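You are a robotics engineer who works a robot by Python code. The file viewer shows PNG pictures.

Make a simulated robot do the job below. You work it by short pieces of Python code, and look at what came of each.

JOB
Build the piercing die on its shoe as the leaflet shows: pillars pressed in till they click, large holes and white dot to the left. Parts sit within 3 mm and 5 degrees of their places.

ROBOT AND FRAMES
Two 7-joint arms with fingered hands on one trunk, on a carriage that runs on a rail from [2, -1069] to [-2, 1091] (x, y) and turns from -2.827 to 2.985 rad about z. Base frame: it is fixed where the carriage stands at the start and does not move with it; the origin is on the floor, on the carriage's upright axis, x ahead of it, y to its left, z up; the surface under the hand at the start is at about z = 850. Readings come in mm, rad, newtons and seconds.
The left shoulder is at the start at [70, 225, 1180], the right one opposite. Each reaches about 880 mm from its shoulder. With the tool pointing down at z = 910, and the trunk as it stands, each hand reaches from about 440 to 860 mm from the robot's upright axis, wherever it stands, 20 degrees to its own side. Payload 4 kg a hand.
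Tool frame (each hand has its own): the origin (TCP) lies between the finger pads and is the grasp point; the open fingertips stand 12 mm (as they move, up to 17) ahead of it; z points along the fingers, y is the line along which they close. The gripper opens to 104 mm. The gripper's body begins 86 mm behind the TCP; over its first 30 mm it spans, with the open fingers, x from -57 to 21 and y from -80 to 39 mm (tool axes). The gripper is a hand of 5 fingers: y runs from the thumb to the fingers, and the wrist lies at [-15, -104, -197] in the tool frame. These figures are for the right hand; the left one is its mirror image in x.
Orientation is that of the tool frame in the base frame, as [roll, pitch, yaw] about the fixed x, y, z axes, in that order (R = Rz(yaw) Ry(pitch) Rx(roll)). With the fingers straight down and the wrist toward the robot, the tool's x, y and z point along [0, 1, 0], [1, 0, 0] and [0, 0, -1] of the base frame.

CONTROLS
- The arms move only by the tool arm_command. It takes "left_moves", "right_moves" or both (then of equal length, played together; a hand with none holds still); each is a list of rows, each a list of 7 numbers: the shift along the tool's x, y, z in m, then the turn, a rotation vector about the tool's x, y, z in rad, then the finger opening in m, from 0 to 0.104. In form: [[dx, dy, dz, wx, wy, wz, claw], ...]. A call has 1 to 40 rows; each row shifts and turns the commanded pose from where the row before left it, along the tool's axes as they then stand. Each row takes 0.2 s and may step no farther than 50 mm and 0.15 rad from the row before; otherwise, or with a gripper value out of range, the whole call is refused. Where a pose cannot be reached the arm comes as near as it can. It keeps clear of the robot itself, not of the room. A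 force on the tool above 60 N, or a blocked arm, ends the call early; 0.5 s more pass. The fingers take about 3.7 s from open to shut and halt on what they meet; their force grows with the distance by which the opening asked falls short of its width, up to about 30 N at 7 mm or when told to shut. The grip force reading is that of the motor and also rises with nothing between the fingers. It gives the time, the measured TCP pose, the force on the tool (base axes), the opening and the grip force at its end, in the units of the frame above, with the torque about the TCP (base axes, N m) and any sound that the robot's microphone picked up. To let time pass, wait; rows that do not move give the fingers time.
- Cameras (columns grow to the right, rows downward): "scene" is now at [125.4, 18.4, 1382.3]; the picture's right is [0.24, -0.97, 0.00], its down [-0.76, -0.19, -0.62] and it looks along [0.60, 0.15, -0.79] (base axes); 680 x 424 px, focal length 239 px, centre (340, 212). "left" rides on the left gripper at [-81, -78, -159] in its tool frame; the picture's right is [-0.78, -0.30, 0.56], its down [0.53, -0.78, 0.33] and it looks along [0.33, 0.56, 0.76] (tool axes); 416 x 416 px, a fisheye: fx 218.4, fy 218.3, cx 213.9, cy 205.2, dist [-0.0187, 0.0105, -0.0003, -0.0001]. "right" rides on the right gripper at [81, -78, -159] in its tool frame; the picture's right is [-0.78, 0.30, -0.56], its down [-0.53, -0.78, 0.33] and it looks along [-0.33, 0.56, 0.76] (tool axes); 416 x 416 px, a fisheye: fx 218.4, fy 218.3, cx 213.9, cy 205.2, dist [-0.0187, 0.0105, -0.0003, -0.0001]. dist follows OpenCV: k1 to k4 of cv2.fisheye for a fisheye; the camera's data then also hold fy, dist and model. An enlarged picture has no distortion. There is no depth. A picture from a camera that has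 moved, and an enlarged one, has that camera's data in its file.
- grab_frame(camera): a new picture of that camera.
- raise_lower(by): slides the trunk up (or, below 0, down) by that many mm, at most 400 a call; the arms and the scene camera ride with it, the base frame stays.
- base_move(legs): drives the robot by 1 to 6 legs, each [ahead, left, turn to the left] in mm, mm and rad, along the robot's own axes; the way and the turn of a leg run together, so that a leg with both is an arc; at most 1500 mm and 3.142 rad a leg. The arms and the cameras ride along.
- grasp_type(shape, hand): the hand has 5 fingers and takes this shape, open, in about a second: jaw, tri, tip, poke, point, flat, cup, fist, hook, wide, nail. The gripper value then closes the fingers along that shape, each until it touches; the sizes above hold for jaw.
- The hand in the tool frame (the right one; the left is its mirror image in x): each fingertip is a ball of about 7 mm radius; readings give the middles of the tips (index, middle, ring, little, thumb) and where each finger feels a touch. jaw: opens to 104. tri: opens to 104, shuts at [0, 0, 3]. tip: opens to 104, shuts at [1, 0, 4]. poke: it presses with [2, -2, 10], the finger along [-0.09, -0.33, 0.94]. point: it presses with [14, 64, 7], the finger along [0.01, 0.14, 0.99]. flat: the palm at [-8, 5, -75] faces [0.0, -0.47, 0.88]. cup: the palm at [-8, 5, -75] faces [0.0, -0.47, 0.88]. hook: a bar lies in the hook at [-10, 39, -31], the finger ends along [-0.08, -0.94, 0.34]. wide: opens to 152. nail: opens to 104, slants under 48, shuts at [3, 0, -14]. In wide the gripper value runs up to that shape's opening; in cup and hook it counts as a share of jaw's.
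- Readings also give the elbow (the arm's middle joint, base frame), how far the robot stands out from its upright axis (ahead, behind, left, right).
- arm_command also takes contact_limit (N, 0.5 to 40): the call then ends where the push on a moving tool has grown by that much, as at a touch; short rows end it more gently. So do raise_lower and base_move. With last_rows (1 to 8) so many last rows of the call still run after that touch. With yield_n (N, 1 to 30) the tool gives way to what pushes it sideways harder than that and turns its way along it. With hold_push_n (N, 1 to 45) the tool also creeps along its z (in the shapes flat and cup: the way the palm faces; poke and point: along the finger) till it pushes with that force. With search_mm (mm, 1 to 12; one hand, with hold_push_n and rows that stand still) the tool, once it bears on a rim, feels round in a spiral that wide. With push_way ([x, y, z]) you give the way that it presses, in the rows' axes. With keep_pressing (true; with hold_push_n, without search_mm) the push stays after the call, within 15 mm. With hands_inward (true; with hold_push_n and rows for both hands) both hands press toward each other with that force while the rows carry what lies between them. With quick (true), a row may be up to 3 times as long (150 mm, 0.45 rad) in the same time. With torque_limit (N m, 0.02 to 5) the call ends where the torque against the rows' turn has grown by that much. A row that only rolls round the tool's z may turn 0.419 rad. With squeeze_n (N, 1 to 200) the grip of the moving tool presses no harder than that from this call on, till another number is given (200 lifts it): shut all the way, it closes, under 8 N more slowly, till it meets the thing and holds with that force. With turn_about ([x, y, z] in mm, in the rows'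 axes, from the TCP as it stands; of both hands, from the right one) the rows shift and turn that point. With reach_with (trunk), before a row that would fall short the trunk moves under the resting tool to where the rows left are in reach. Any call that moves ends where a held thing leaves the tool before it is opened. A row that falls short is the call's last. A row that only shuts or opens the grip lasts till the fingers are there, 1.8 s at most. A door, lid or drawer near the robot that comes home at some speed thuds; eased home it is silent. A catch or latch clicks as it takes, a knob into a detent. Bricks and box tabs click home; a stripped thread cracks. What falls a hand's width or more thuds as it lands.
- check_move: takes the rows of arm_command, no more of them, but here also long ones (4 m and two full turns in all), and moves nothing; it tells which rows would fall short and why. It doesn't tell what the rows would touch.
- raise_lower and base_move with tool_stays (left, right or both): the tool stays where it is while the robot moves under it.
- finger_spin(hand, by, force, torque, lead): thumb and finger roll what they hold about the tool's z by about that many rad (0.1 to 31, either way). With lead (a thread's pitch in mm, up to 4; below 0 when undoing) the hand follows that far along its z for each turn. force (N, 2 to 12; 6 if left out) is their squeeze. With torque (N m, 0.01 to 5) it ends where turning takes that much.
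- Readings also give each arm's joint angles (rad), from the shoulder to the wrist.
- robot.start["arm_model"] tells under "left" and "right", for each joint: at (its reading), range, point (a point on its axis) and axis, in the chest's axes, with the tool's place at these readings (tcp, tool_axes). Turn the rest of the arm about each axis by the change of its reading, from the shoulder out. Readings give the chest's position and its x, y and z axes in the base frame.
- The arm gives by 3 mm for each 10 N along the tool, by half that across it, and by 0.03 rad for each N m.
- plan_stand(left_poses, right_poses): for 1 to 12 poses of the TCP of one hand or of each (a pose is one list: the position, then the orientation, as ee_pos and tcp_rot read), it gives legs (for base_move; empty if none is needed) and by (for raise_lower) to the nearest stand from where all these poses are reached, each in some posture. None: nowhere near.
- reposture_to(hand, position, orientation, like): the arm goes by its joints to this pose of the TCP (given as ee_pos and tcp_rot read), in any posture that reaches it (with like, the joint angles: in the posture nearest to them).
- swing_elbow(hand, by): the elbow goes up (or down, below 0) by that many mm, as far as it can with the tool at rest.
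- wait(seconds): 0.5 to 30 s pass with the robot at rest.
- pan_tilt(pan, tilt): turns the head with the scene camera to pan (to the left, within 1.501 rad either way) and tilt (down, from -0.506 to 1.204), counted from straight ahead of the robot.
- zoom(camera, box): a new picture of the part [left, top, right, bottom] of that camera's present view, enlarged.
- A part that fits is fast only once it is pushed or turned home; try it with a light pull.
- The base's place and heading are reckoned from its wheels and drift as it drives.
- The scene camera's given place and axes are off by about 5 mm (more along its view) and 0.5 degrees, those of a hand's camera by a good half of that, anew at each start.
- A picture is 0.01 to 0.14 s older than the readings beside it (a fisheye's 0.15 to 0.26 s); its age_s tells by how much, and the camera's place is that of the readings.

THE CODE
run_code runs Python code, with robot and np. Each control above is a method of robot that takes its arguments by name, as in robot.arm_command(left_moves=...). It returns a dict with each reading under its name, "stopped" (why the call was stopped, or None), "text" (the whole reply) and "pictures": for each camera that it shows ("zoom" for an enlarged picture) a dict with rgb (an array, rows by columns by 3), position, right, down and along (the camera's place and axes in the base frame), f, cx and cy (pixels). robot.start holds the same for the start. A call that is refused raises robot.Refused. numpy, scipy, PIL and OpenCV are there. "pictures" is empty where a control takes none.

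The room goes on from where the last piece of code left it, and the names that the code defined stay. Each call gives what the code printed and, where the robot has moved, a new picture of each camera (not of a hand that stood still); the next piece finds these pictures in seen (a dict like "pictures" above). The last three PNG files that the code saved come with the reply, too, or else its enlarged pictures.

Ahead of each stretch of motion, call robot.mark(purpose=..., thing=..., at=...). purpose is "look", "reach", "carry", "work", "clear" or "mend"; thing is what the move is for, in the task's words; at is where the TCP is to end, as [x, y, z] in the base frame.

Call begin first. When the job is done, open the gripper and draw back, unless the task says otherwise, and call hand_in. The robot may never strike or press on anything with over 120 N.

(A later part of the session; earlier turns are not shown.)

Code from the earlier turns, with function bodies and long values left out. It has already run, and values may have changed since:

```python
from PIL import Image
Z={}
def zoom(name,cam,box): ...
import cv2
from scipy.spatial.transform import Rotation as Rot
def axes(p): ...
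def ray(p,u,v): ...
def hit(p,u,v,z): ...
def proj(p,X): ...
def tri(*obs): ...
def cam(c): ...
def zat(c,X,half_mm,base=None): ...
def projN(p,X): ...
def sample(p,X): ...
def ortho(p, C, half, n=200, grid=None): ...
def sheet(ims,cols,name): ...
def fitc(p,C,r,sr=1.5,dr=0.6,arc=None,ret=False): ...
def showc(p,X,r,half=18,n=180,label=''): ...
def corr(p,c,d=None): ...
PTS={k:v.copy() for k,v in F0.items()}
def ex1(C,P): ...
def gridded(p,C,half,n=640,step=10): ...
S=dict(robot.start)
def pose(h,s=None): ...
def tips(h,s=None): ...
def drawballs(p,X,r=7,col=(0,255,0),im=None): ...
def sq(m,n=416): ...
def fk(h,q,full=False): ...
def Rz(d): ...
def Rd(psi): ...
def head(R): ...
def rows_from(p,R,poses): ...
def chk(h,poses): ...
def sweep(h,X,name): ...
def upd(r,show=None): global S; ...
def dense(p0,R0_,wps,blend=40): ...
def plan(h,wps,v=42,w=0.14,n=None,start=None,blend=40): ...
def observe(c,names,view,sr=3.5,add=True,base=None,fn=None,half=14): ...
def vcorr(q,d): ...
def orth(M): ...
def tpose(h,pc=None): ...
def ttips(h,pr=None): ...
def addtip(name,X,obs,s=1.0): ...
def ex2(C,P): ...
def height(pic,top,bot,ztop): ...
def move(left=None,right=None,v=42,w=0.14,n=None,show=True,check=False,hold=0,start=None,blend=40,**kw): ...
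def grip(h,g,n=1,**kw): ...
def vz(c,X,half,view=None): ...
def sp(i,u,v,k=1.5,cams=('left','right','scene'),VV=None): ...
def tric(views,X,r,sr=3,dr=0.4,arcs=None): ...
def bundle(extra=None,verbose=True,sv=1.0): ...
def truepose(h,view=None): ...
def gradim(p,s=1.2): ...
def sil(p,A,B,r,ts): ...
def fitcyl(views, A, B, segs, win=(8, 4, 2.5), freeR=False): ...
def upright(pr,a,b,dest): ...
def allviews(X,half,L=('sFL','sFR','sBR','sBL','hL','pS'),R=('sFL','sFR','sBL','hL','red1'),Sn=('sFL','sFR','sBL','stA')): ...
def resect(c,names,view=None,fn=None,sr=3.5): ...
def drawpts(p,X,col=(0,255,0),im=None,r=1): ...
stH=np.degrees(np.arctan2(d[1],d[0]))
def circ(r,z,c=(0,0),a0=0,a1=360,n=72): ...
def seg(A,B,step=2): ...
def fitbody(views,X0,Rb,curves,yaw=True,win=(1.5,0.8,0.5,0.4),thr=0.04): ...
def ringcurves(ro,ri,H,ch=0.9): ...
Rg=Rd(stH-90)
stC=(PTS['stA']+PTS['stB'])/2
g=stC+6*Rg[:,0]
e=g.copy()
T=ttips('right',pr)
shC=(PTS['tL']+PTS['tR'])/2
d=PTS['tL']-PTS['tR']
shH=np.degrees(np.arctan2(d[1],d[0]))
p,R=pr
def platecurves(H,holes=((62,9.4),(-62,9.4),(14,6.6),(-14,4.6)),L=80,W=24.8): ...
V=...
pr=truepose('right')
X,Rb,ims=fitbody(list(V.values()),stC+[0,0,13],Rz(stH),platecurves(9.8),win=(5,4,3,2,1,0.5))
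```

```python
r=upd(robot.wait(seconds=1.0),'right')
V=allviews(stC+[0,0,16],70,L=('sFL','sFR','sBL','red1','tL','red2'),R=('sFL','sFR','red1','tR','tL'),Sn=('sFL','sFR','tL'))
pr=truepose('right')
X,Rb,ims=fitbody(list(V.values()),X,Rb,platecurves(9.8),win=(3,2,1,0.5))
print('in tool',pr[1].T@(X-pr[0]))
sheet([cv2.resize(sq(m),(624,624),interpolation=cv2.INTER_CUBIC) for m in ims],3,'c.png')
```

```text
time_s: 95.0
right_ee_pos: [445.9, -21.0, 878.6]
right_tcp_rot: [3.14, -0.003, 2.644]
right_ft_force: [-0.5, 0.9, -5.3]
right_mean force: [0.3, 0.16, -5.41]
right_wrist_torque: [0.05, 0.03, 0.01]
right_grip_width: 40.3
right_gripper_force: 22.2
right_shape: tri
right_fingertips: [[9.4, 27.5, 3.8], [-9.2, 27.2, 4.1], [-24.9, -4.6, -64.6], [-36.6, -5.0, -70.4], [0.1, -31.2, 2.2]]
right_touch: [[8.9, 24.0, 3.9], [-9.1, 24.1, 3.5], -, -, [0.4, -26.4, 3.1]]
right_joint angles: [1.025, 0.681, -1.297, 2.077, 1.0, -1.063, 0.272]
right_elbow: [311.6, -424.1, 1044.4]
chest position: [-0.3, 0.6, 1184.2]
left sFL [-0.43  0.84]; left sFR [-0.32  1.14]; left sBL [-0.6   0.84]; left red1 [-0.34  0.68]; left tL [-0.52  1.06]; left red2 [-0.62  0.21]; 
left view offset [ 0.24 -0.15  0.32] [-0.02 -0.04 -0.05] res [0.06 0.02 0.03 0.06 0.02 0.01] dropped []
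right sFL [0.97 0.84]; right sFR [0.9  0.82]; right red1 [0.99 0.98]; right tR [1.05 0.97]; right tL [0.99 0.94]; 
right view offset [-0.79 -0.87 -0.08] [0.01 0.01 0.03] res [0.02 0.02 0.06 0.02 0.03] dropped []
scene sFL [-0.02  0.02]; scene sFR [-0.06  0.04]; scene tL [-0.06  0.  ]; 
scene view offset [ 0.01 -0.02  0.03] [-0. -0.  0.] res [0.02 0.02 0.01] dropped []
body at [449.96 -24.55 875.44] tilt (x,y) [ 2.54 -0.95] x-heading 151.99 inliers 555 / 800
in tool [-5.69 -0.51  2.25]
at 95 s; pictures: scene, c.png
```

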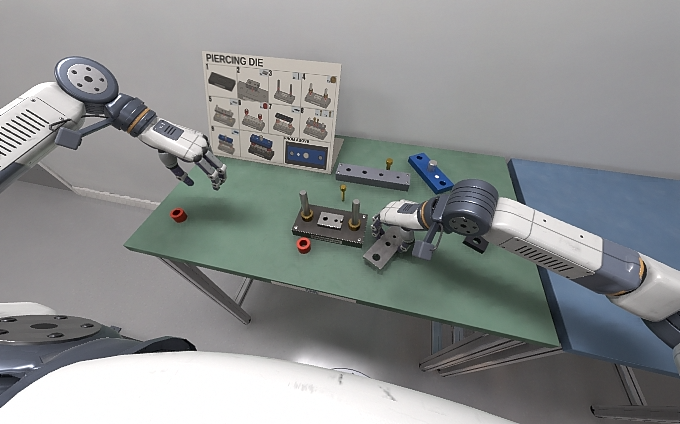

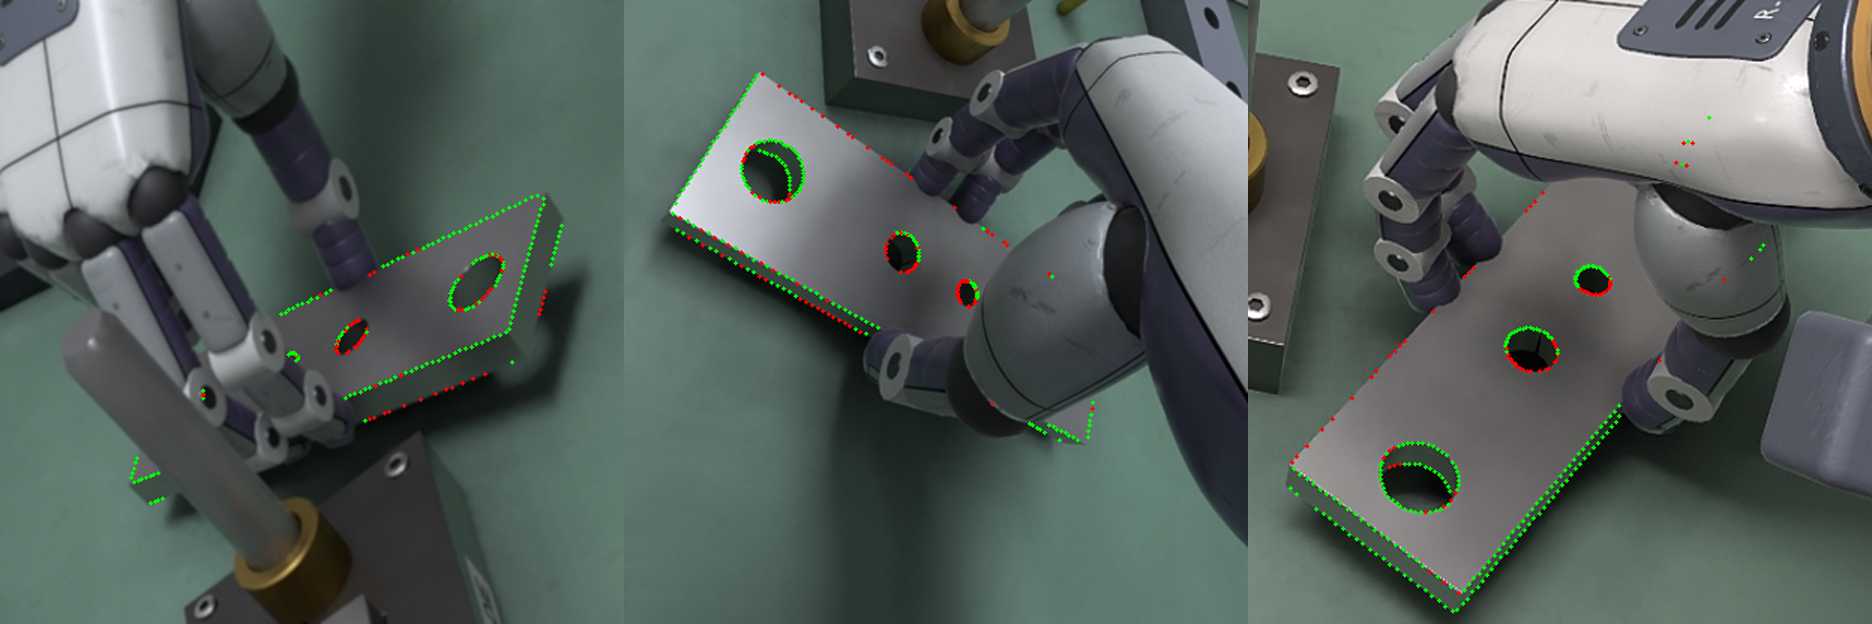

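```python
def inhand(pr,X,Rb): return pr[1].T@(X-pr[0]),pr[1].T@Rb
def toolfor(ih,X,Rb):
    R=Rb@ih[1].T; return np.array(X,float)-R@ih[0],R
ih=inhand(pr,X,Rb)
pA,RA=toolfor(ih,[X[0],X[1],1015],Rz(140)); pB,RB=toolfor(ih,[shC[0],shC[1],1008],Rz(shH)); pC,RC=toolfor(ih,[shC[0],shC[1],989],Rz(shH))
Rw=[(pA,RA,0,35),(pB,RB,0,16),(pC,RC,0)]
move(right=Rw,v=24,w=0.1,start={'right':pr},check=True)
r=move(right=Rw,v=24,w=0.1,start={'right':pr},hold=3)
KW=dict(L=('sFL','sFR','sBL','red1','red2'),R=('sFL','sFR','red1','pL','dot'),Sn=('sFL','red1','red2'))
V=allviews(np.array([shC[0],shC[1],985]),70,**KW)
pr=truepose('right')
X,Rb,ims=fitbody(list(V.values()),pr[0]+pr[1]@ih[0],pr[1]@ih[1],platecurves(9.8),win=(3,2,1,0.5))
print('in tool',pr[1].T@(X-pr[0]),'off',X-shC)
sheet([cv2.resize(sq(m),(624,624),interpolation=cv2.INTER_CUBIC) for m in ims],3,'c.png')
```

```text
18 rows: ['every row is in reach']
time_s: 99.3
right_ee_pos: [472.6, 138.4, 988.8]
right_tcp_rot: [3.133, 0.048, 1.569]
right_ft_force: [0.6, -0.3, -6.0]
right_mean force: [-0.04, 0.37, -5.65]
right_wrist_torque: [0.04, -0.03, 0.03]
right_grip_width: 39.8
right_gripper_force: 22.5
right_shape: tri
right_fingertips: [[8.2, 27.6, 4.4], [-9.2, 27.2, 4.1], [-24.9, -4.0, -65.3], [-36.6, -5.0, -70.4], [0.1, -31.2, 2.2]]
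right_touch: [[8.5, 24.3, 4.7], [-9.0, 24.3, 3.8], -, -, [-0.1, -27.2, 2.6]]
right_joint angles: [1.59, -0.061, -1.573, 1.705, 0.949, -1.724, 1.703]
right_elbow: [405.4, -181.7, 1190.1]
right joints allow a turn about the tool's z of: [1.047, -3.142]
chest position: [-0.0, -0.4, 1182.6]
right rows 18 at [472.49 139.4  988.66] off aim [ 1.94  1.43 -2.34] [-0.18  0.13  0.16] stopped None
left sFL [ 0.71 -0.86]; left sFR [ 0.77 -1.24]; left sBL [ 1.05 -1.18]; left red1 [ 0.71 -1.31]; left red2 [ 0.69 -0.04]; 
left view offset [-0.31  0.54 -0.99] [-0.04  0.02 -0.01] res [0.15 0.06 0.08 0.14 0.01] dropped []
right sFL [ 1.24 -0.41]; right sFR [1.05 0.17]; right red1 [ 1.27 -0.41]; right pL [-4.86 -4.36]; right dot [4.54 3.24]; 
right view offset [-1.23  0.66  0.84] [-0.04  0.02  0.03] res [0.07 0.05 0.08] dropped ['pL', 'dot']
scene sFL [-0.02  0.04]; scene red1 [-0.02  0.  ]; scene red2 [-0.04  0.06]; 
scene view offset [ 0.02  0.01 -0.03] [-0. -0. -0.] res [0.01 0.02 0.01] dropped []
body at [471.73 134.18 987.61] tilt (x,y) [-0.77  0.07] x-heading 89.84 inliers 655 / 831
in tool [-5.72  0.47  2.2 ] off [ 1.7   1.98 15.99]
at 99 s; pictures: scene, right, c.png
```

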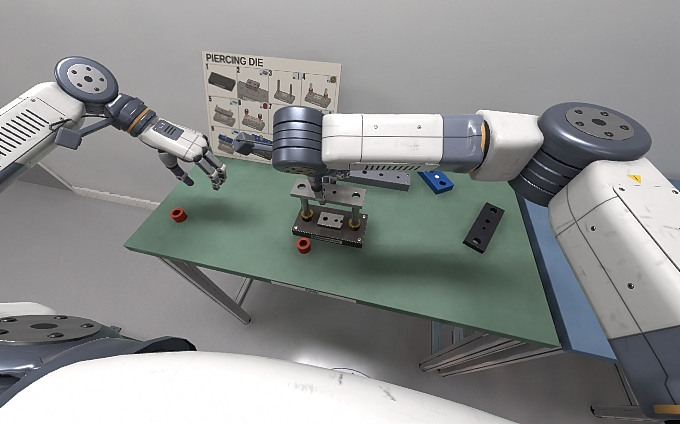

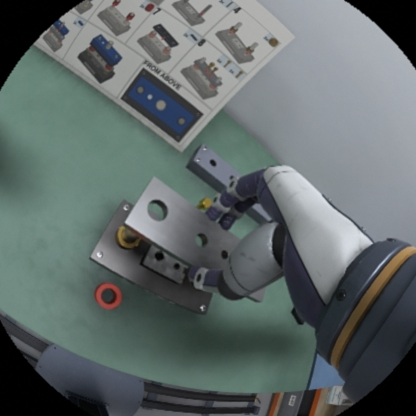

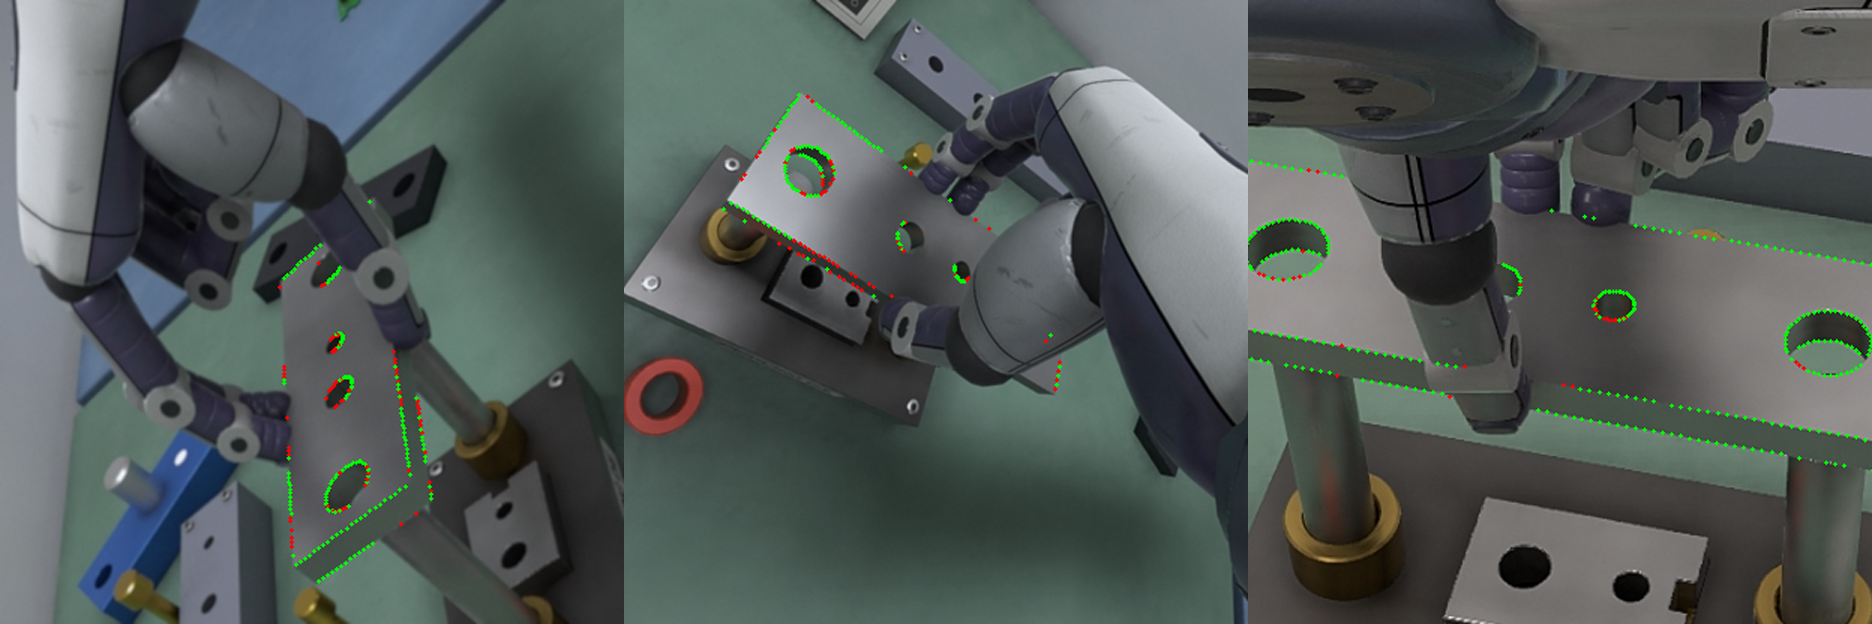

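```python
ih=inhand(pr,X,Rb)
pA,RA=toolfor(ih,[shC[0],shC[1],984],Rz(shH)); pB,RB=toolfor(ih,[shC[0],shC[1],901],Rz(shH))
robot.mark(purpose='carry',thing='stripper plate',at=pB.tolist())
r=move(right=[(pA,RA,0,1.5),(pB,RB,0)],v=4.5,w=0.02,start={'right':pr},contact_limit=4,hold=1)
r=upd(robot.wait(seconds=0.5)); print(S['right_mean force'])
resect('right',['sFL','sFR','red1','rFL','tL']); pr=truepose('right'); Xe=pr[0]+pr[1]@ih[0]
KW=dict(L=('sFL','sFR','sBL','red1','red2','tL'),R=('sFL','sFR','red1','rFL','tL'),Sn=('sFL','red1','red2'))
V=allviews(Xe,70,**KW)
X,Rb,ims=fitbody(list(V.values()),Xe,pr[1]@ih[1],platecurves(9.8),win=(3,2,1,0.5))
print('in tool',pr[1].T@(X-pr[0]),'off',X-shC)
sheet([cv2.resize(sq(m),(624,624),interpolation=cv2.INTER_CUBIC) for m in ims],3,'c.png')
```

```text
time_s: 104.7
right_ee_pos: [469.1, 136.9, 906.0]
right_tcp_rot: [3.14, 0.048, 1.57]
right_ft_force: [2.9, 1.4, -4.6]
right_wrist_torque: [0.04, -0.03, -0.04]
right_grip_width: 40.0
right_gripper_force: 21.4
right_shape: tri
right_fingertips: [[8.8, 28.3, 3.9], [-9.7, 29.3, 3.7], [-24.9, -4.0, -65.3], [-36.6, -5.0, -70.4], [-0.1, -29.5, 3.4]]
right_touch: [[9.3, 24.9, 4.8], [-8.1, 23.7, 4.8], -, -, [-0.2, -26.3, 3.1]]
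right_joint angles: [1.372, -0.054, -1.627, 1.686, 0.735, -1.7, 1.698]
right_elbow: [400.0, -188.1, 1115.4]
right joints allow a turn about the tool's z of: [1.047, -3.142]
chest position: [0.2, -0.2, 1182.8]
stopped in row 24 (right hand): the force on the tool changed by as much as was asked; the commanded pose now lies on the row's line, as far along as the tool got
right rows 23 at [470.32 137.78 905.63] off aim [ 0.79 -0.24  2.7 ] [-0.07 -0.37 -0.33] stopped stopped in row 24 (right hand): the force on the tool changed by as much as was asked; the commanded pose now lies on the row's line, as far along as the tool got
[2.46, 1.04, -4.16]
right sFL [1.16 0.04]; right sFR [ 1.13 -0.32]; right red1 [ 1.05 -0.13]; right rFL [1.6  0.02]; right tL [ 1.33 -0.17]; 
right view offset [-0.98  0.08 -0.42] [-0.03  0.   -0.03] res [0.07 0.05 0.04 0.04 0.04] dropped []
left sFL [-0.7   2.18]; left sFR [ 0.64 -1.05]; left sBL [ 0.88 -0.96]; left red1 [ 0.58 -1.07]; left red2 [0.56 0.07]; left tL [ 1.05 -1.63]; 
left view offset [-0.26  0.62 -1.18] [-0.07 -0.   -0.02] res [0.06 0.01 0.02 0.01 0.06] dropped ['sFL']
right sFL [1.16 0.04]; right sFR [ 1.14 -0.32]; right red1 [ 1.03 -0.13]; right rFL [1.59 0.04]; right tL [ 1.33 -0.17]; 
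right view offset [-0.98  0.09 -0.43] [-0.03  0.   -0.03] res [0.08 0.04 0.04 0.04 0.04] dropped []
scene sFL [ 0.04 -0.04]; scene red1 [ 0.04 -0.06]; scene red2 [ 0.   -0.02]; 
scene view offset [-0.01  0.05 -0.03] [ 0.  0. -0.] res [0.01 0.02 0.02] dropped []
body at [469.26 132.07 903.41] tilt (x,y) [-0.43 -0.05] x-heading 90.22 inliers 536 / 772
in tool [-5.58  0.07  2.12] off [ -0.77  -0.13 -68.21]
at 105 s; pictures: scene, right, c.png
```

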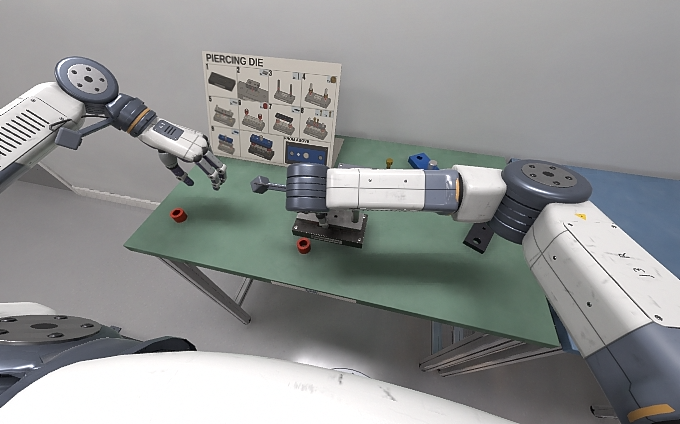

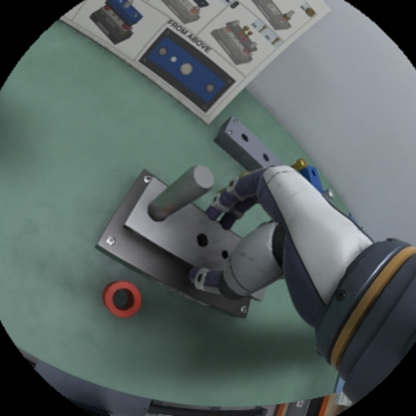

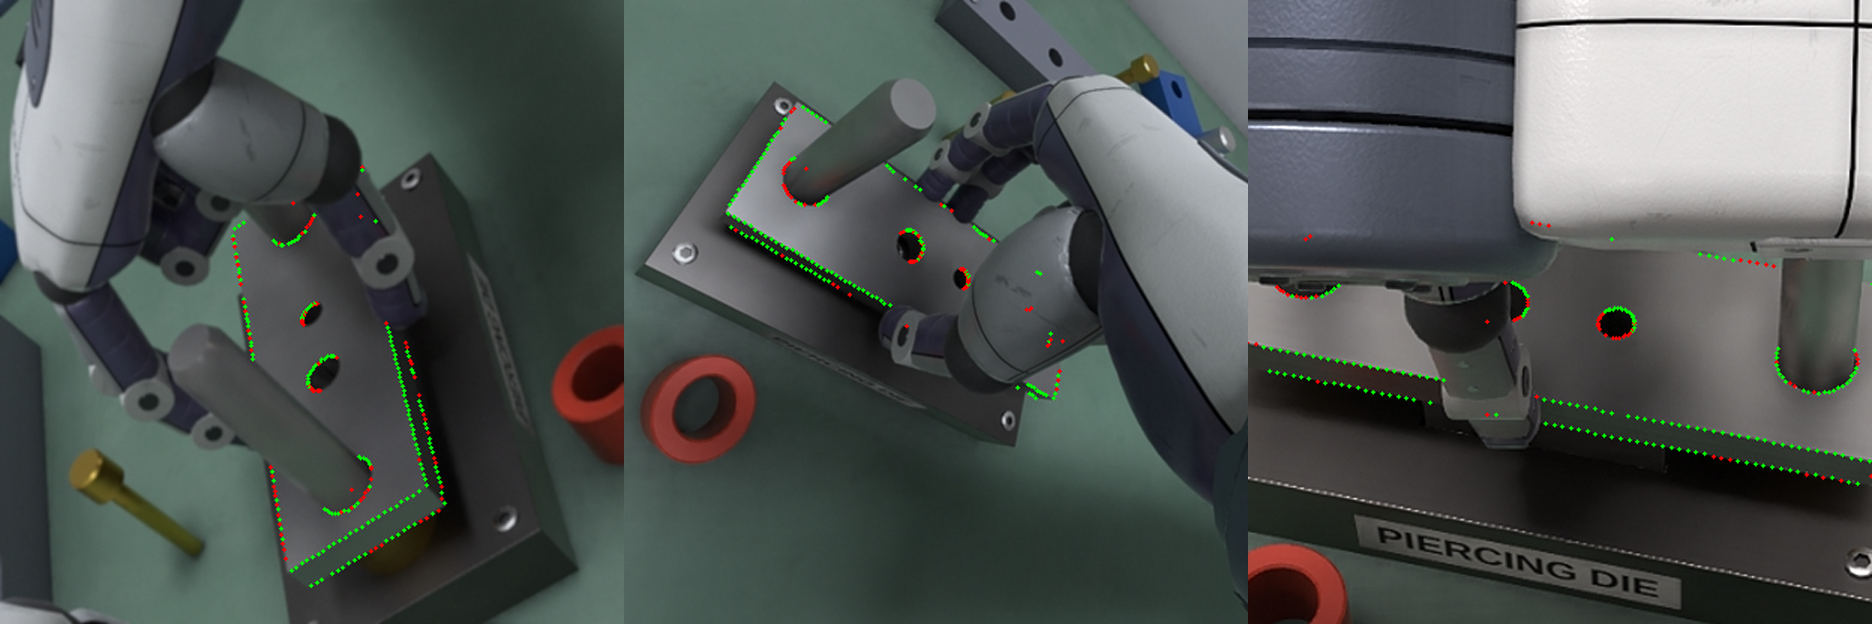

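```python
def hit_tool(obs,pr,x):
    o,d=ray(*obs); o=pr[1].T@(o-pr[0]); d=pr[1].T@d; return o+d*(x-o[0])/d[0]
for uv in [(184,268),(219,204)]: print([hit_tool(sp(0,*uv),pr,x) for x in (-16,-20)])
print('index PIP',hit_tool(sp(0,148,403),pr,19),'DIP',hit_tool(sp(0,212,434),pr,17),'thumb IP',hit_tool(sp(0,388,263),pr,10))
bkC=(PTS['bkA']+PTS['bkB'])/2; d=PTS['bkA']-PTS['bkB']; bkH=np.degrees(np.arctan2(d[1],d[0])); print(bkC,bkH)
zb=vz('scene',bkC,60); u=d/np.linalg.norm(d)
print('holder holes',fitc(zb,bkC+14*u,6.6,dr=0.6),fitc(zb,bkC-14*u,4.6,dr=0.6))
Xk,Rk,ims=fitbody([zb],bkC,Rz(bkH),platecurves(13.8),win=(1,0.5))
Image.fromarray(ims[0]).save('a.png')
p,R=pr; Rg=Rd(bkH-90); gk=bkC+4*Rg[:,0]
Rw=[(p+[0,0,112],R,66,25),([520,-120,1020],Rd(-70),66,60),([gk[0],gk[1],930],Rg,66)]
g=np.array([PTS['red2'][0],PTS['red2'][1],869])
Lw=[(g+[0,0,60],Rd(-60),48,35),(g,Rd(-60),48)]
PL=move(left=Lw,right=Rw,check=True)
```

```text
[array([-16.  ,  16.81, -41.05]), array([-20.  ,  18.64, -38.35])]
[array([-16.  ,  -5.28, -50.42]), array([-20.  ,  -3.71, -47.83])]
index PIP [ 19.    40.93 -36.45] DIP [ 17.    36.82 -11.59] thumb IP [ 10.   -38.93 -20.15]
[ 559.23 -258.45  864.5 ] -26.071180842527355
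holder holes (array([ 570.1, -264.8,  864.5]), np.float64(7.074999999999999)) (array([ 546.67, -252.39,  864.5 ]), np.float64(4.2958333333333325))
body at [ 557.02 -257.05  867.52] tilt (x,y) [0.14 0.17] x-heading -26.15 inliers 166 / 207
20 rows: ['every row is in reach']
at 105 s; pictures: scene, a.png
```

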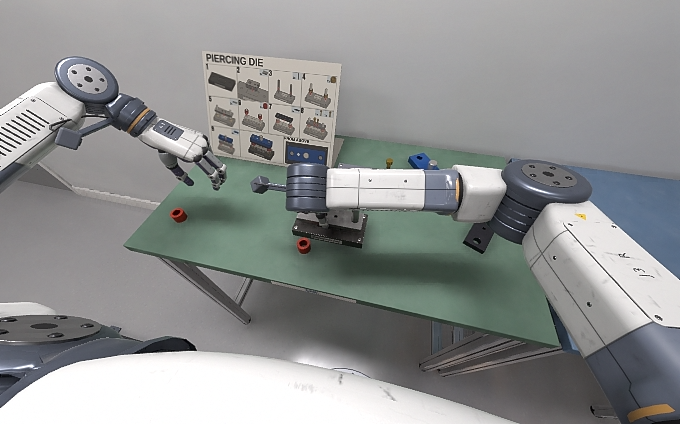

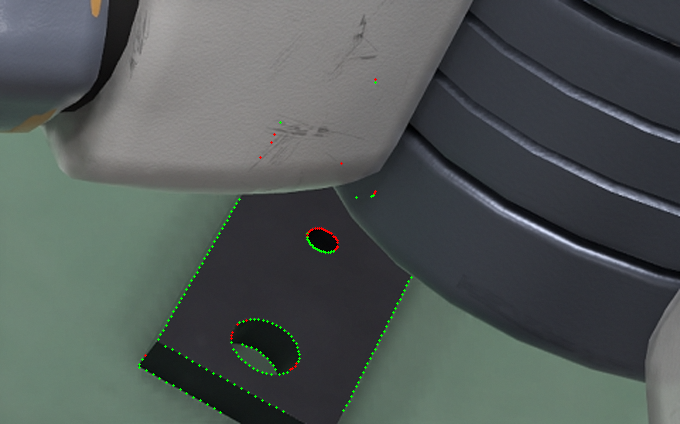

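```python
robot.mark(purpose='clear',thing='stripper plate',at=[gk[0],gk[1],930])
r=grip('right',62); assert S['right_grip_width']>57
resect('left',['sFR','sBL','red1','red2','tL']); pl=truepose('left')
robot.mark(purpose='reach',thing='red spring',at=g.tolist())
r=move(left=Lw,right=Rw,start={'left':pl,'right':pr},hold=2)
zl=vz('left',PTS['red2'],28); pl=tpose('left'); c=fitc(zl,PTS['red2'],9.7,sr=5)[0]; print('spring in tool',pl[1].T@(c-pl[0]))
zs=vz('scene',[470,132,903],85); 
sheet([sq(zl['rgb']),sq(vz('scene',PTS['red2'],35)['rgb'])],2,'a.png')
Image.fromarray(zs['rgb']).save('b.png')
zb=corr(Z['black'],'scene');print('holder holes',fitc(zb,bkC+14*u,6.4,dr=0.6),fitc(zb,bkC-14*u,4.4,dr=0.6))
```

```text
time_s: 106.6
right_ee_pos: [468.7, 137.0, 905.9]
right_tcp_rot: [-3.142, 0.048, 1.57]
right_ft_force: [0.0, 0.4, -0.5]
right_mean force: [0.72, 0.06, -0.93]
right_wrist_torque: [-0.02, -0.01, 0.0]
right_grip_width: 62.4
right_gripper_force: 0.1
right_shape: tri
right_fingertips: [[9.3, 38.1, 4.3], [-8.9, 38.4, 4.2], [-25.4, -6.4, -56.9], [-36.7, -9.7, -62.3], [0.1, -39.1, 2.6]]
right_joint angles: [1.37, -0.054, -1.627, 1.682, 0.735, -1.698, 1.695]
right_elbow: [402.3, -186.3, 1115.0]
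right joints allow a turn about the tool's z of: [1.047, -3.142]
chest position: [-0.3, -0.6, 1182.2]
at [469.84 137.74 905.51] -0.03
left sFR [ 1.62 -1.45]; left sBL [ 1.41 -0.63]; left red1 [ 1.28 -1.11]; left red2 [ 0.53 -0.23]; left tL [ 1.56 -1.07]; 
left view offset [-0.64  0.19 -0.43] [ 0.05 -0.02 -0.1 ] res [0.01 0.05 0.05 0.01 0.02] dropped []
time_s: 111.2
left_ee_pos: [407.6, 538.6, 868.2]
left_tcp_rot: [3.138, 0.001, 0.523]
left_ft_force: [-0.6, -0.8, -0.5]
left_mean force: [-0.13, -0.22, -0.08]
left_wrist_torque: [0.0, 0.0, -0.03]
left_grip_width: 47.3
left_gripper_force: 0.0
left_shape: tri
left_fingertips: [[-9.0, 31.5, 3.9], [8.4, 31.3, 4.3], [24.7, -6.4, -56.0], [36.7, -7.9, -62.3], [-0.1, -32.2, 3.0]]
left_joint angles: [0.182, 1.637, -0.621, 1.447, 2.426, -1.031, -1.576]
left_elbow: [81.6, 565.9, 1194.6]
right_ee_pos: [562.7, -261.3, 929.3]
right_tcp_rot: [-3.138, 0.001, -0.453]
right_ft_force: [-0.6, 0.8, 0.6]
right_mean force: [-0.08, -0.07, -0.36]
right_wrist_torque: [0.0, -0.01, -0.01]
right_grip_width: 65.5
right_gripper_force: 0.1
right_shape: tri
right_fingertips: [[9.0, 40.1, 4.6], [-9.9, 40.5, 3.6], [-25.7, -7.0, -55.6], [-36.7, -9.7, -62.3], [-0.1, -41.1, 2.8]]
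right_joint angles: [1.824, 0.461, -2.157, 1.4, 1.71, -1.775, 2.847]
right_elbow: [375.9, -363.3, 1249.4]
left joints allow a turn about the tool's z of: [1.92, -1.571]
right joints allow a turn about the tool's z of: [0.349, -2.443]
trunk travel left (down, up): [-677.0, 263.0]
robot x, y, heading: [-1.3, -3.7, -0.001]
stands out: [654.0, 228.0, 1311.0, 1289.0]
chest position: [-0.4, -0.0, 1180.8]
chest axes: [[1.0, 0.0, 0.0001], [0.0, 1.0, 0.0], [-0.0001, 0.0, 1.0]]
head pan, tilt: [0.239, 0.902]
left rows 20 at [406.56 537.53 869.15] off aim [-0.85 -1.19  0.15] [-0.2   0.02 -0.16] stopped None
right rows 20 at [ 561.9  -260.14  929.28] off aim [-0.92  0.07 -0.72] [ 0.31 -0.12  0.03] stopped None
spring in tool [ 0.18  0.51 -5.59]
holder holes (array([ 571.82, -264.6 ,  864.5 ]), np.float64(6.2625)) (array([ 546.69, -252.36,  864.5 ]), np.float64(4.2625))
at 111 s; pictures: scene, right, left, a.png, b.png
```

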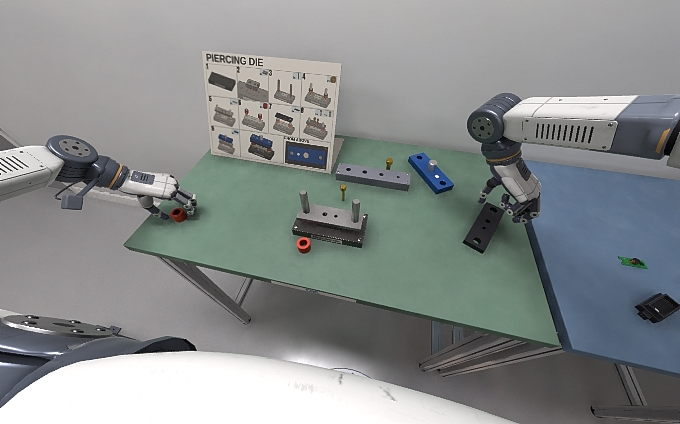

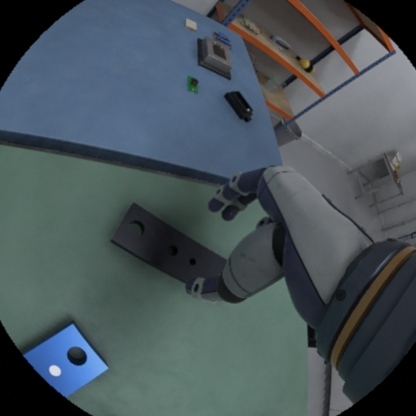

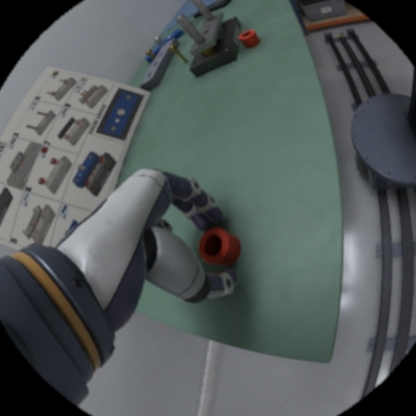

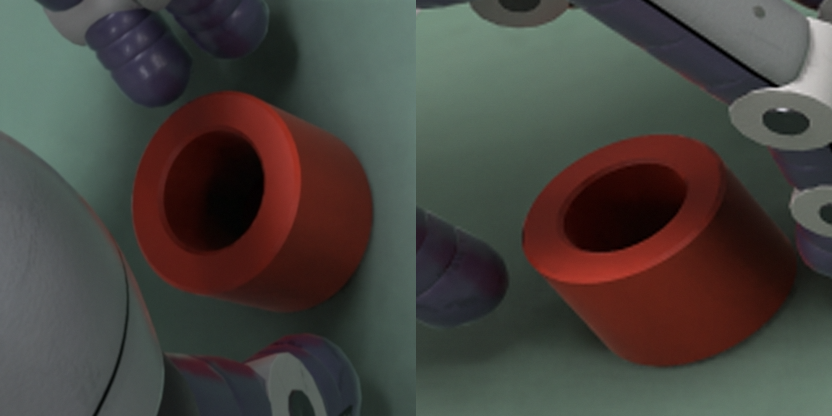

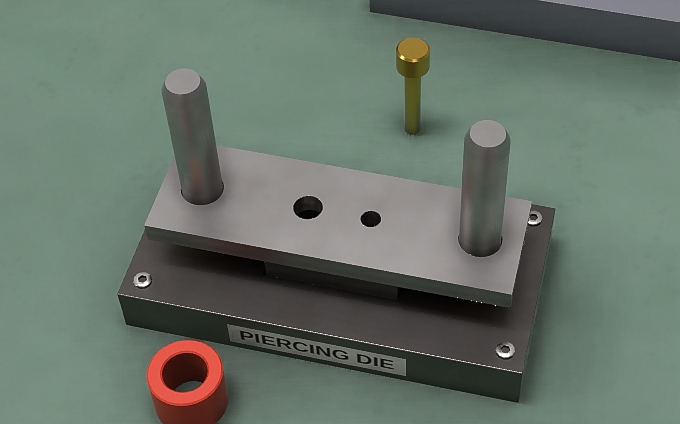

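```python
r=grip('left',0,squeeze_n=10)
assert S['left_gripper_force']>5
p,R=tpose('left'); p=p+(PTS['red2']-c); t=PTS['tR']; o=np.array([0.8,-0.3,0])
Lw=[(p+[0,-10,155],R,0,70),([t[0]+o[0],t[1]+o[1],1020],Rd(-80),0,20),([t[0]+o[0],t[1]+o[1],997],Rd(-80),0)]
robot.mark(purpose='carry',thing='red spring',at=[t[0],t[1],922])
r=move(left=Lw,v=40,start={'left':(p,R)},hold=3)
KW=dict(L=('sFL','sFR','red1','tL','pS'),R=None,Sn=('sFL','sFR','red1'))
V=allviews(t+[0,0,16],26,**KW)
pl=truepose('left'); print(pl[0])
c0=tric([V['left'],V['scene']],pl[0]+[-1,0,5.6],9.6,sr=3.5,dr=0.2); print(c0)
X,R,ims=fitbody([V['left'],V['scene']],c0[0]+[0,0,0.4],np.eye(3),ringcurves(16,9.6,24.5),yaw=False)
sheet([cv2.resize(sq(m),(624,624),interpolation=cv2.INTER_CUBIC) for m in ims],2,'c.png')
```

```text
time_s: 113.0
left_ee_pos: [407.7, 538.4, 868.5]
left_tcp_rot: [3.138, 0.001, 0.523]
left_ft_force: [0.4, -0.4, 0.2]
left_mean force: [0.0, 0.01, 0.23]
left_wrist_torque: [-0.01, 0.01, 0.01]
left_grip_width: 22.9
left_gripper_force: 7.5
left_shape: tri
left_fingertips: [[-8.8, 18.1, 4.2], [8.8, 18.4, 3.7], [24.9, -7.4, -59.7], [35.9, -7.1, -66.6], [-0.3, -21.9, 2.9]]
left_touch: [[-6.4, 14.4, 3.4], [5.8, 14.1, 3.8], -, -, [0.0, -16.4, 3.0]]
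left_joint angles: [0.182, 1.639, -0.62, 1.447, 2.426, -1.031, -1.576]
left_elbow: [81.6, 565.9, 1194.6]
left joints allow a turn about the tool's z of: [1.92, -1.571]
chest position: [-0.3, -0.1, 1180.8]
at [406.67 537.41 869.36] -60.15
time_s: 117.3
left_ee_pos: [472.6, 68.4, 994.2]
left_tcp_rot: [-3.139, 0.001, 0.175]
left_ft_force: [0.0, -0.8, -0.4]
left_mean force: [0.12, 0.15, -0.2]
left_wrist_torque: [-0.03, -0.01, 0.0]
left_grip_width: 24.0
left_gripper_force: 9.3
left_shape: tri
left_fingertips: [[-8.8, 18.1, 4.2], [8.8, 18.4, 3.7], [24.7, -4.2, -66.1], [37.0, -4.8, -71.2], [1.3, -22.1, 2.6]]
left_touch: [[-6.0, 13.3, 4.1], [6.9, 14.1, 3.3], -, -, [1.8, -15.7, 2.9]]
left_joint angles: [-0.96, 2.513, 0.819, 1.958, 2.356, -0.51, -0.654]
left_elbow: [310.2, 413.2, 1332.6]
left joints allow a turn about the tool's z of: [0.524, -0.175]
chest position: [0.5, -0.0, 1183.4]
left rows 18 at [470.59  69.89 994.21] off aim [-0.45  0.01 -2.79] [0.13 0.15 0.04] stopped None
left sFL [-1.46  1.16]; left sFR [-1.58  1.16]; left red1 [-1.46  1.14]; left tL [-1.31  1.01]; left pS [-1.73  1.05]; 
left view offset [ 1.02 -0.92 -0.02] [-0.05 -0.1   0.03] res [0.03 0.02 0.02 0.03 0.04] dropped []
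scene sFL [0.11 0.04]; scene sFR [-0.06  0.06]; scene red1 [0.09 0.  ]; 
scene view offset [-0.04 -0.02  0.03] [-0.    0.    0.01] res [0.05 0.08 0.05] dropped []
[471.91  68.88 994.4 ]
(array([ 472.1 ,   69.17, 1000.83]), array([0., 0.]), np.float64(9.533333333333333))
body at [ 472.23   69.03 1001.67] tilt (x,y) [ 0.79 -0.99] x-heading 0.0 inliers 239 / 269
at 117 s; pictures: scene, left, c.png
```

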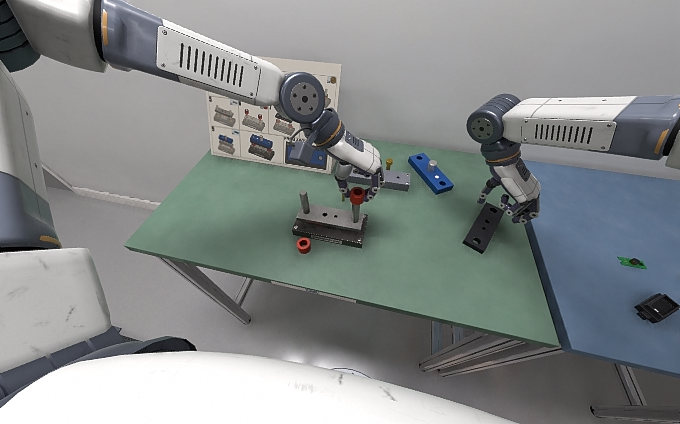

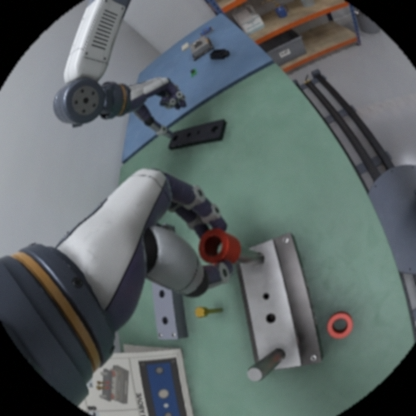

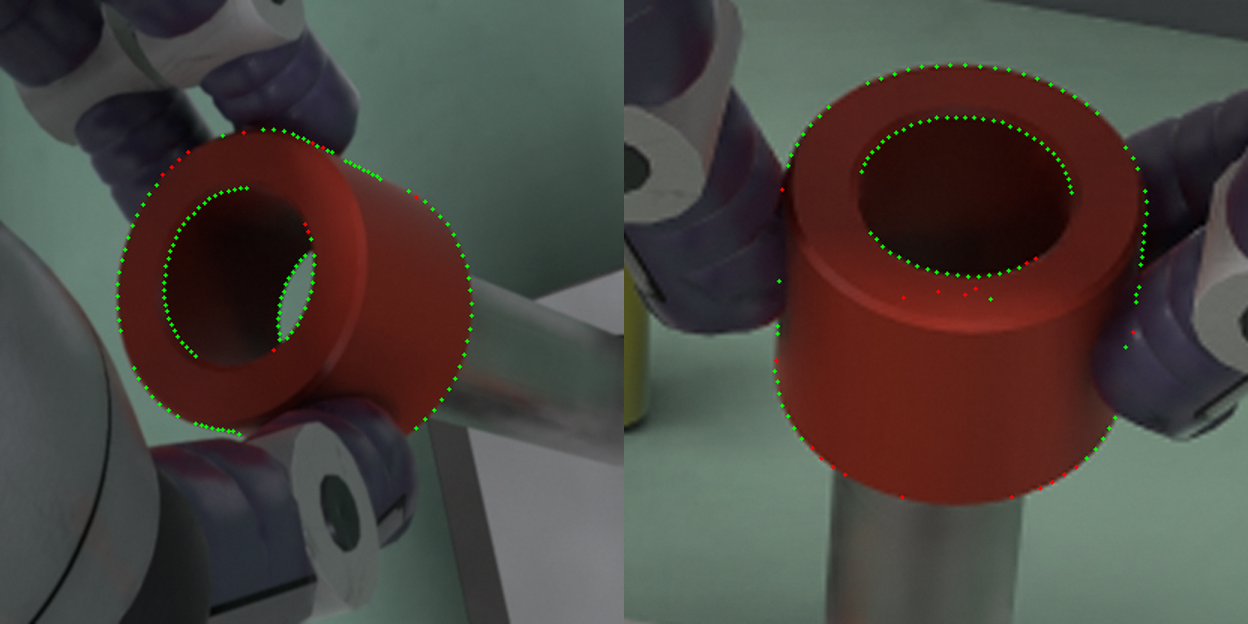

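```python
mid=X-12.2*R[:,2]
p2,R2=upright(pl,mid,X,[t[0],t[1],986]); e=p2.copy(); e[2]=p2[2]-(986-12.25-903.3)-1
print(p2,e)
def Ry(d): return Rot.from_euler('y',d,degrees=True).as_matrix()
g1=np.array([PTS['red1'][0],PTS['red1'][1],871.5]); Rg1=Ry(-5)@Rd(-95)
move(left=[(p2,R2,0,2),(e,R2,0)],v=5,w=0.03,start={'left':pl},check=True)
tl=PTS['tL']
PL=move(left=[(e,R2,0,1),(e+[0,0,95],R2,48,25),(g1+[0,0,145],Rg1,48,30),(g1,Rg1,48,1),(g1+[0,0,150],Rg1,0,30),(tl+[0,0,48],Rg1,0,20),(tl+[0,0,-48],Rg1,0)],start={'left':pl},check=True)
```

```text
[470.01  69.9  990.93] [470.01  69.9  919.48]
18 rows: ['every row is in reach']
20 rows: ['every row is in reach']
at 117 s; pictures: scene
```

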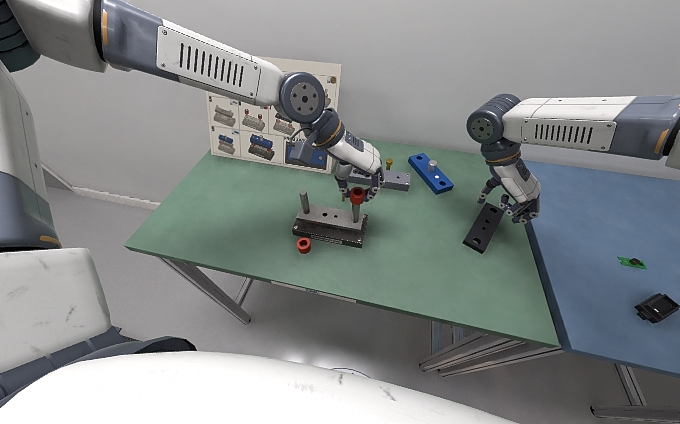

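```python
robot.mark(purpose='carry',thing='red spring',at=e.tolist())
r=move(left=[(p2,R2,0,1.5),(e,R2,0)],v=4.5,w=0.03,start={'left':pl},contact_limit=4)
sheet([sq(vz(c,[470,70,925],50)['rgb']) for c in ['left','scene']],2,'c.png')
```

```text
time_s: 121.7
left_ee_pos: [471.5, 69.4, 921.6]
left_tcp_rot: [3.13, -0.014, 0.177]
left_ft_force: [-0.8, 0.3, 1.5]
left_wrist_torque: [0.02, 0.01, -0.01]
left_grip_width: 23.6
left_gripper_force: 10.0
left_shape: tri
left_fingertips: [[-8.8, 18.1, 4.2], [8.8, 18.4, 3.7], [24.7, -4.2, -66.1], [37.0, -4.8, -71.2], [0.6, -21.1, 3.2]]
left_touch: [[-5.9, 14.0, 4.2], [6.5, 14.2, 3.5], -, -, [0.6, -15.9, 2.4]]
left_joint angles: [-1.1, 2.543, 0.75, 1.955, 2.248, -0.34, -0.668]
left_elbow: [332.5, 405.8, 1302.5]
left joints allow a turn about the tool's z of: [0.175, 0.0]
chest position: [0.3, -0.1, 1183.5]
left rows 20 at [470.2   70.39 922.02] off aim [0.2  0.49 2.54] [ 0.53 -0.18  0.05] stopped None
at 122 s; pictures: scene, left, c.png
```

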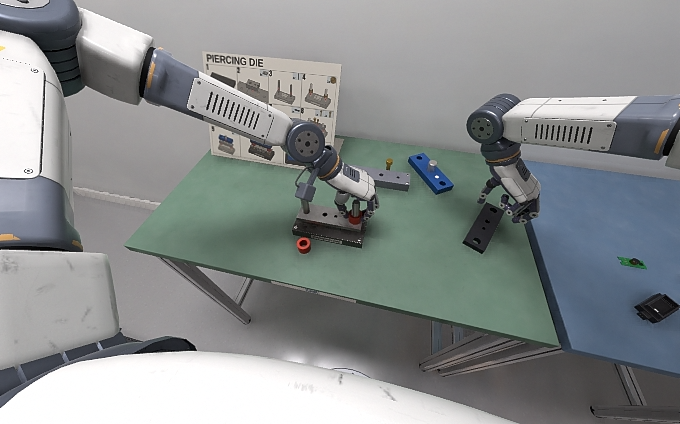

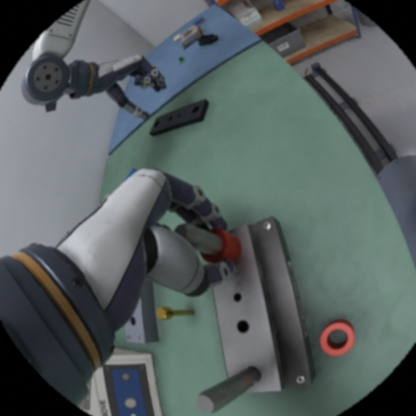

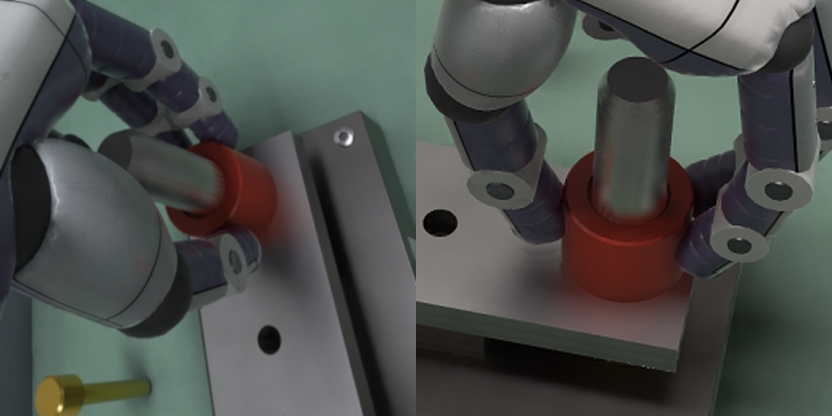

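```python
robot.mark(purpose='clear',thing='red spring',at=[470,70,1010])
r=grip('left',45); assert S['left_grip_width']>41
resect('left',['sFL','sFR','red1','tL','pS']); pl=truepose('left'); p,R=pl
g1=np.array([PTS['red1'][0]-0.3,PTS['red1'][1],870.5])
Lw=[(p+[0,0,92],R,47,25),(g1+[0,0,138],Rg1,47,32),(g1,Rg1,47)]
robot.mark(purpose='reach',thing='second red spring',at=g1.tolist())
PL=move(left=Lw,v=32,start={'left':pl},check=True)
r=move(left=Lw,v=32,start={'left':pl},hold=2)
zl=vz('left',PTS['red1'],28); pl=tpose('left'); c=fitc(zl,PTS['red1'],9.7,sr=5)[0]; print('spring in tool',pl[1].T@(c-pl[0]))
sheet([sq(zl['rgb']),sq(vz('scene',PTS['red1']+[20,0,30],65)['rgb'])],2,'a.png')
```

```text
time_s: 123.2
left_ee_pos: [470.0, 69.5, 921.5]
left_tcp_rot: [3.13, -0.014, 0.177]
left_ft_force: [-0.9, -0.5, 0.4]
left_mean force: [-0.14, -0.06, 0.75]
left_wrist_torque: [-0.02, -0.02, 0.07]
left_grip_width: 44.2
left_gripper_force: 0.0
left_shape: tri
left_fingertips: [[-8.5, 31.0, 3.6], [8.7, 30.5, 3.7], [25.3, -7.9, -56.3], [36.9, -7.5, -62.8], [0.3, -30.0, 3.3]]
left_joint angles: [-1.101, 2.543, 0.75, 1.955, 2.248, -0.34, -0.668]
left_elbow: [335.7, 405.9, 1299.4]
left joints allow a turn about the tool's z of: [0.175, 0.0]
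chest position: [0.4, -0.1, 1183.4]
at [469.8   69.14 921.02] -79.94
left sFL [-1.18 -1.31]; left sFR [-1.35 -1.58]; left red1 [-1.31 -1.35]; left tL [-0.94 -1.29]; left pS [-1.07 -1.54]; 
left view offset [ 1.21  1.4  -0.4 ] [ 0.   -0.04  0.04] res [0.02 0.03 0.03 0.02 0.02] dropped []
14 rows: ['every row is in reach']
time_s: 126.5
left_ee_pos: [393.5, 179.7, 871.9]
left_tcp_rot: [3.141, -0.086, -0.085]
left_ft_force: [-0.2, 0.2, 0.5]
left_mean force: [0.15, -0.03, 0.14]
left_wrist_torque: [0.02, -0.02, -0.01]
left_grip_width: 45.3
left_gripper_force: 0.0
left_shape: tri
left_fingertips: [[-8.5, 31.0, 3.6], [8.7, 30.5, 3.7], [25.2, -7.2, -55.1], [36.9, -7.5, -62.8], [0.9, -30.6, 2.4]]
left_joint angles: [-1.096, 2.175, 0.581, 2.133, 2.204, -0.443, -1.204]
left_elbow: [259.5, 499.0, 1260.7]
left joints allow a turn about the tool's z of: [1.047, -0.873]
chest position: [0.3, -0.1, 1183.4]
left rows 14 at [393.25 180.52 872.93] off aim [-0.72 -0.03  2.43] [-0.42  0.16  0.14] stopped None
spring in tool [ 1.1   1.04 -1.74]
at 127 s; pictures: scene, left, a.png
```

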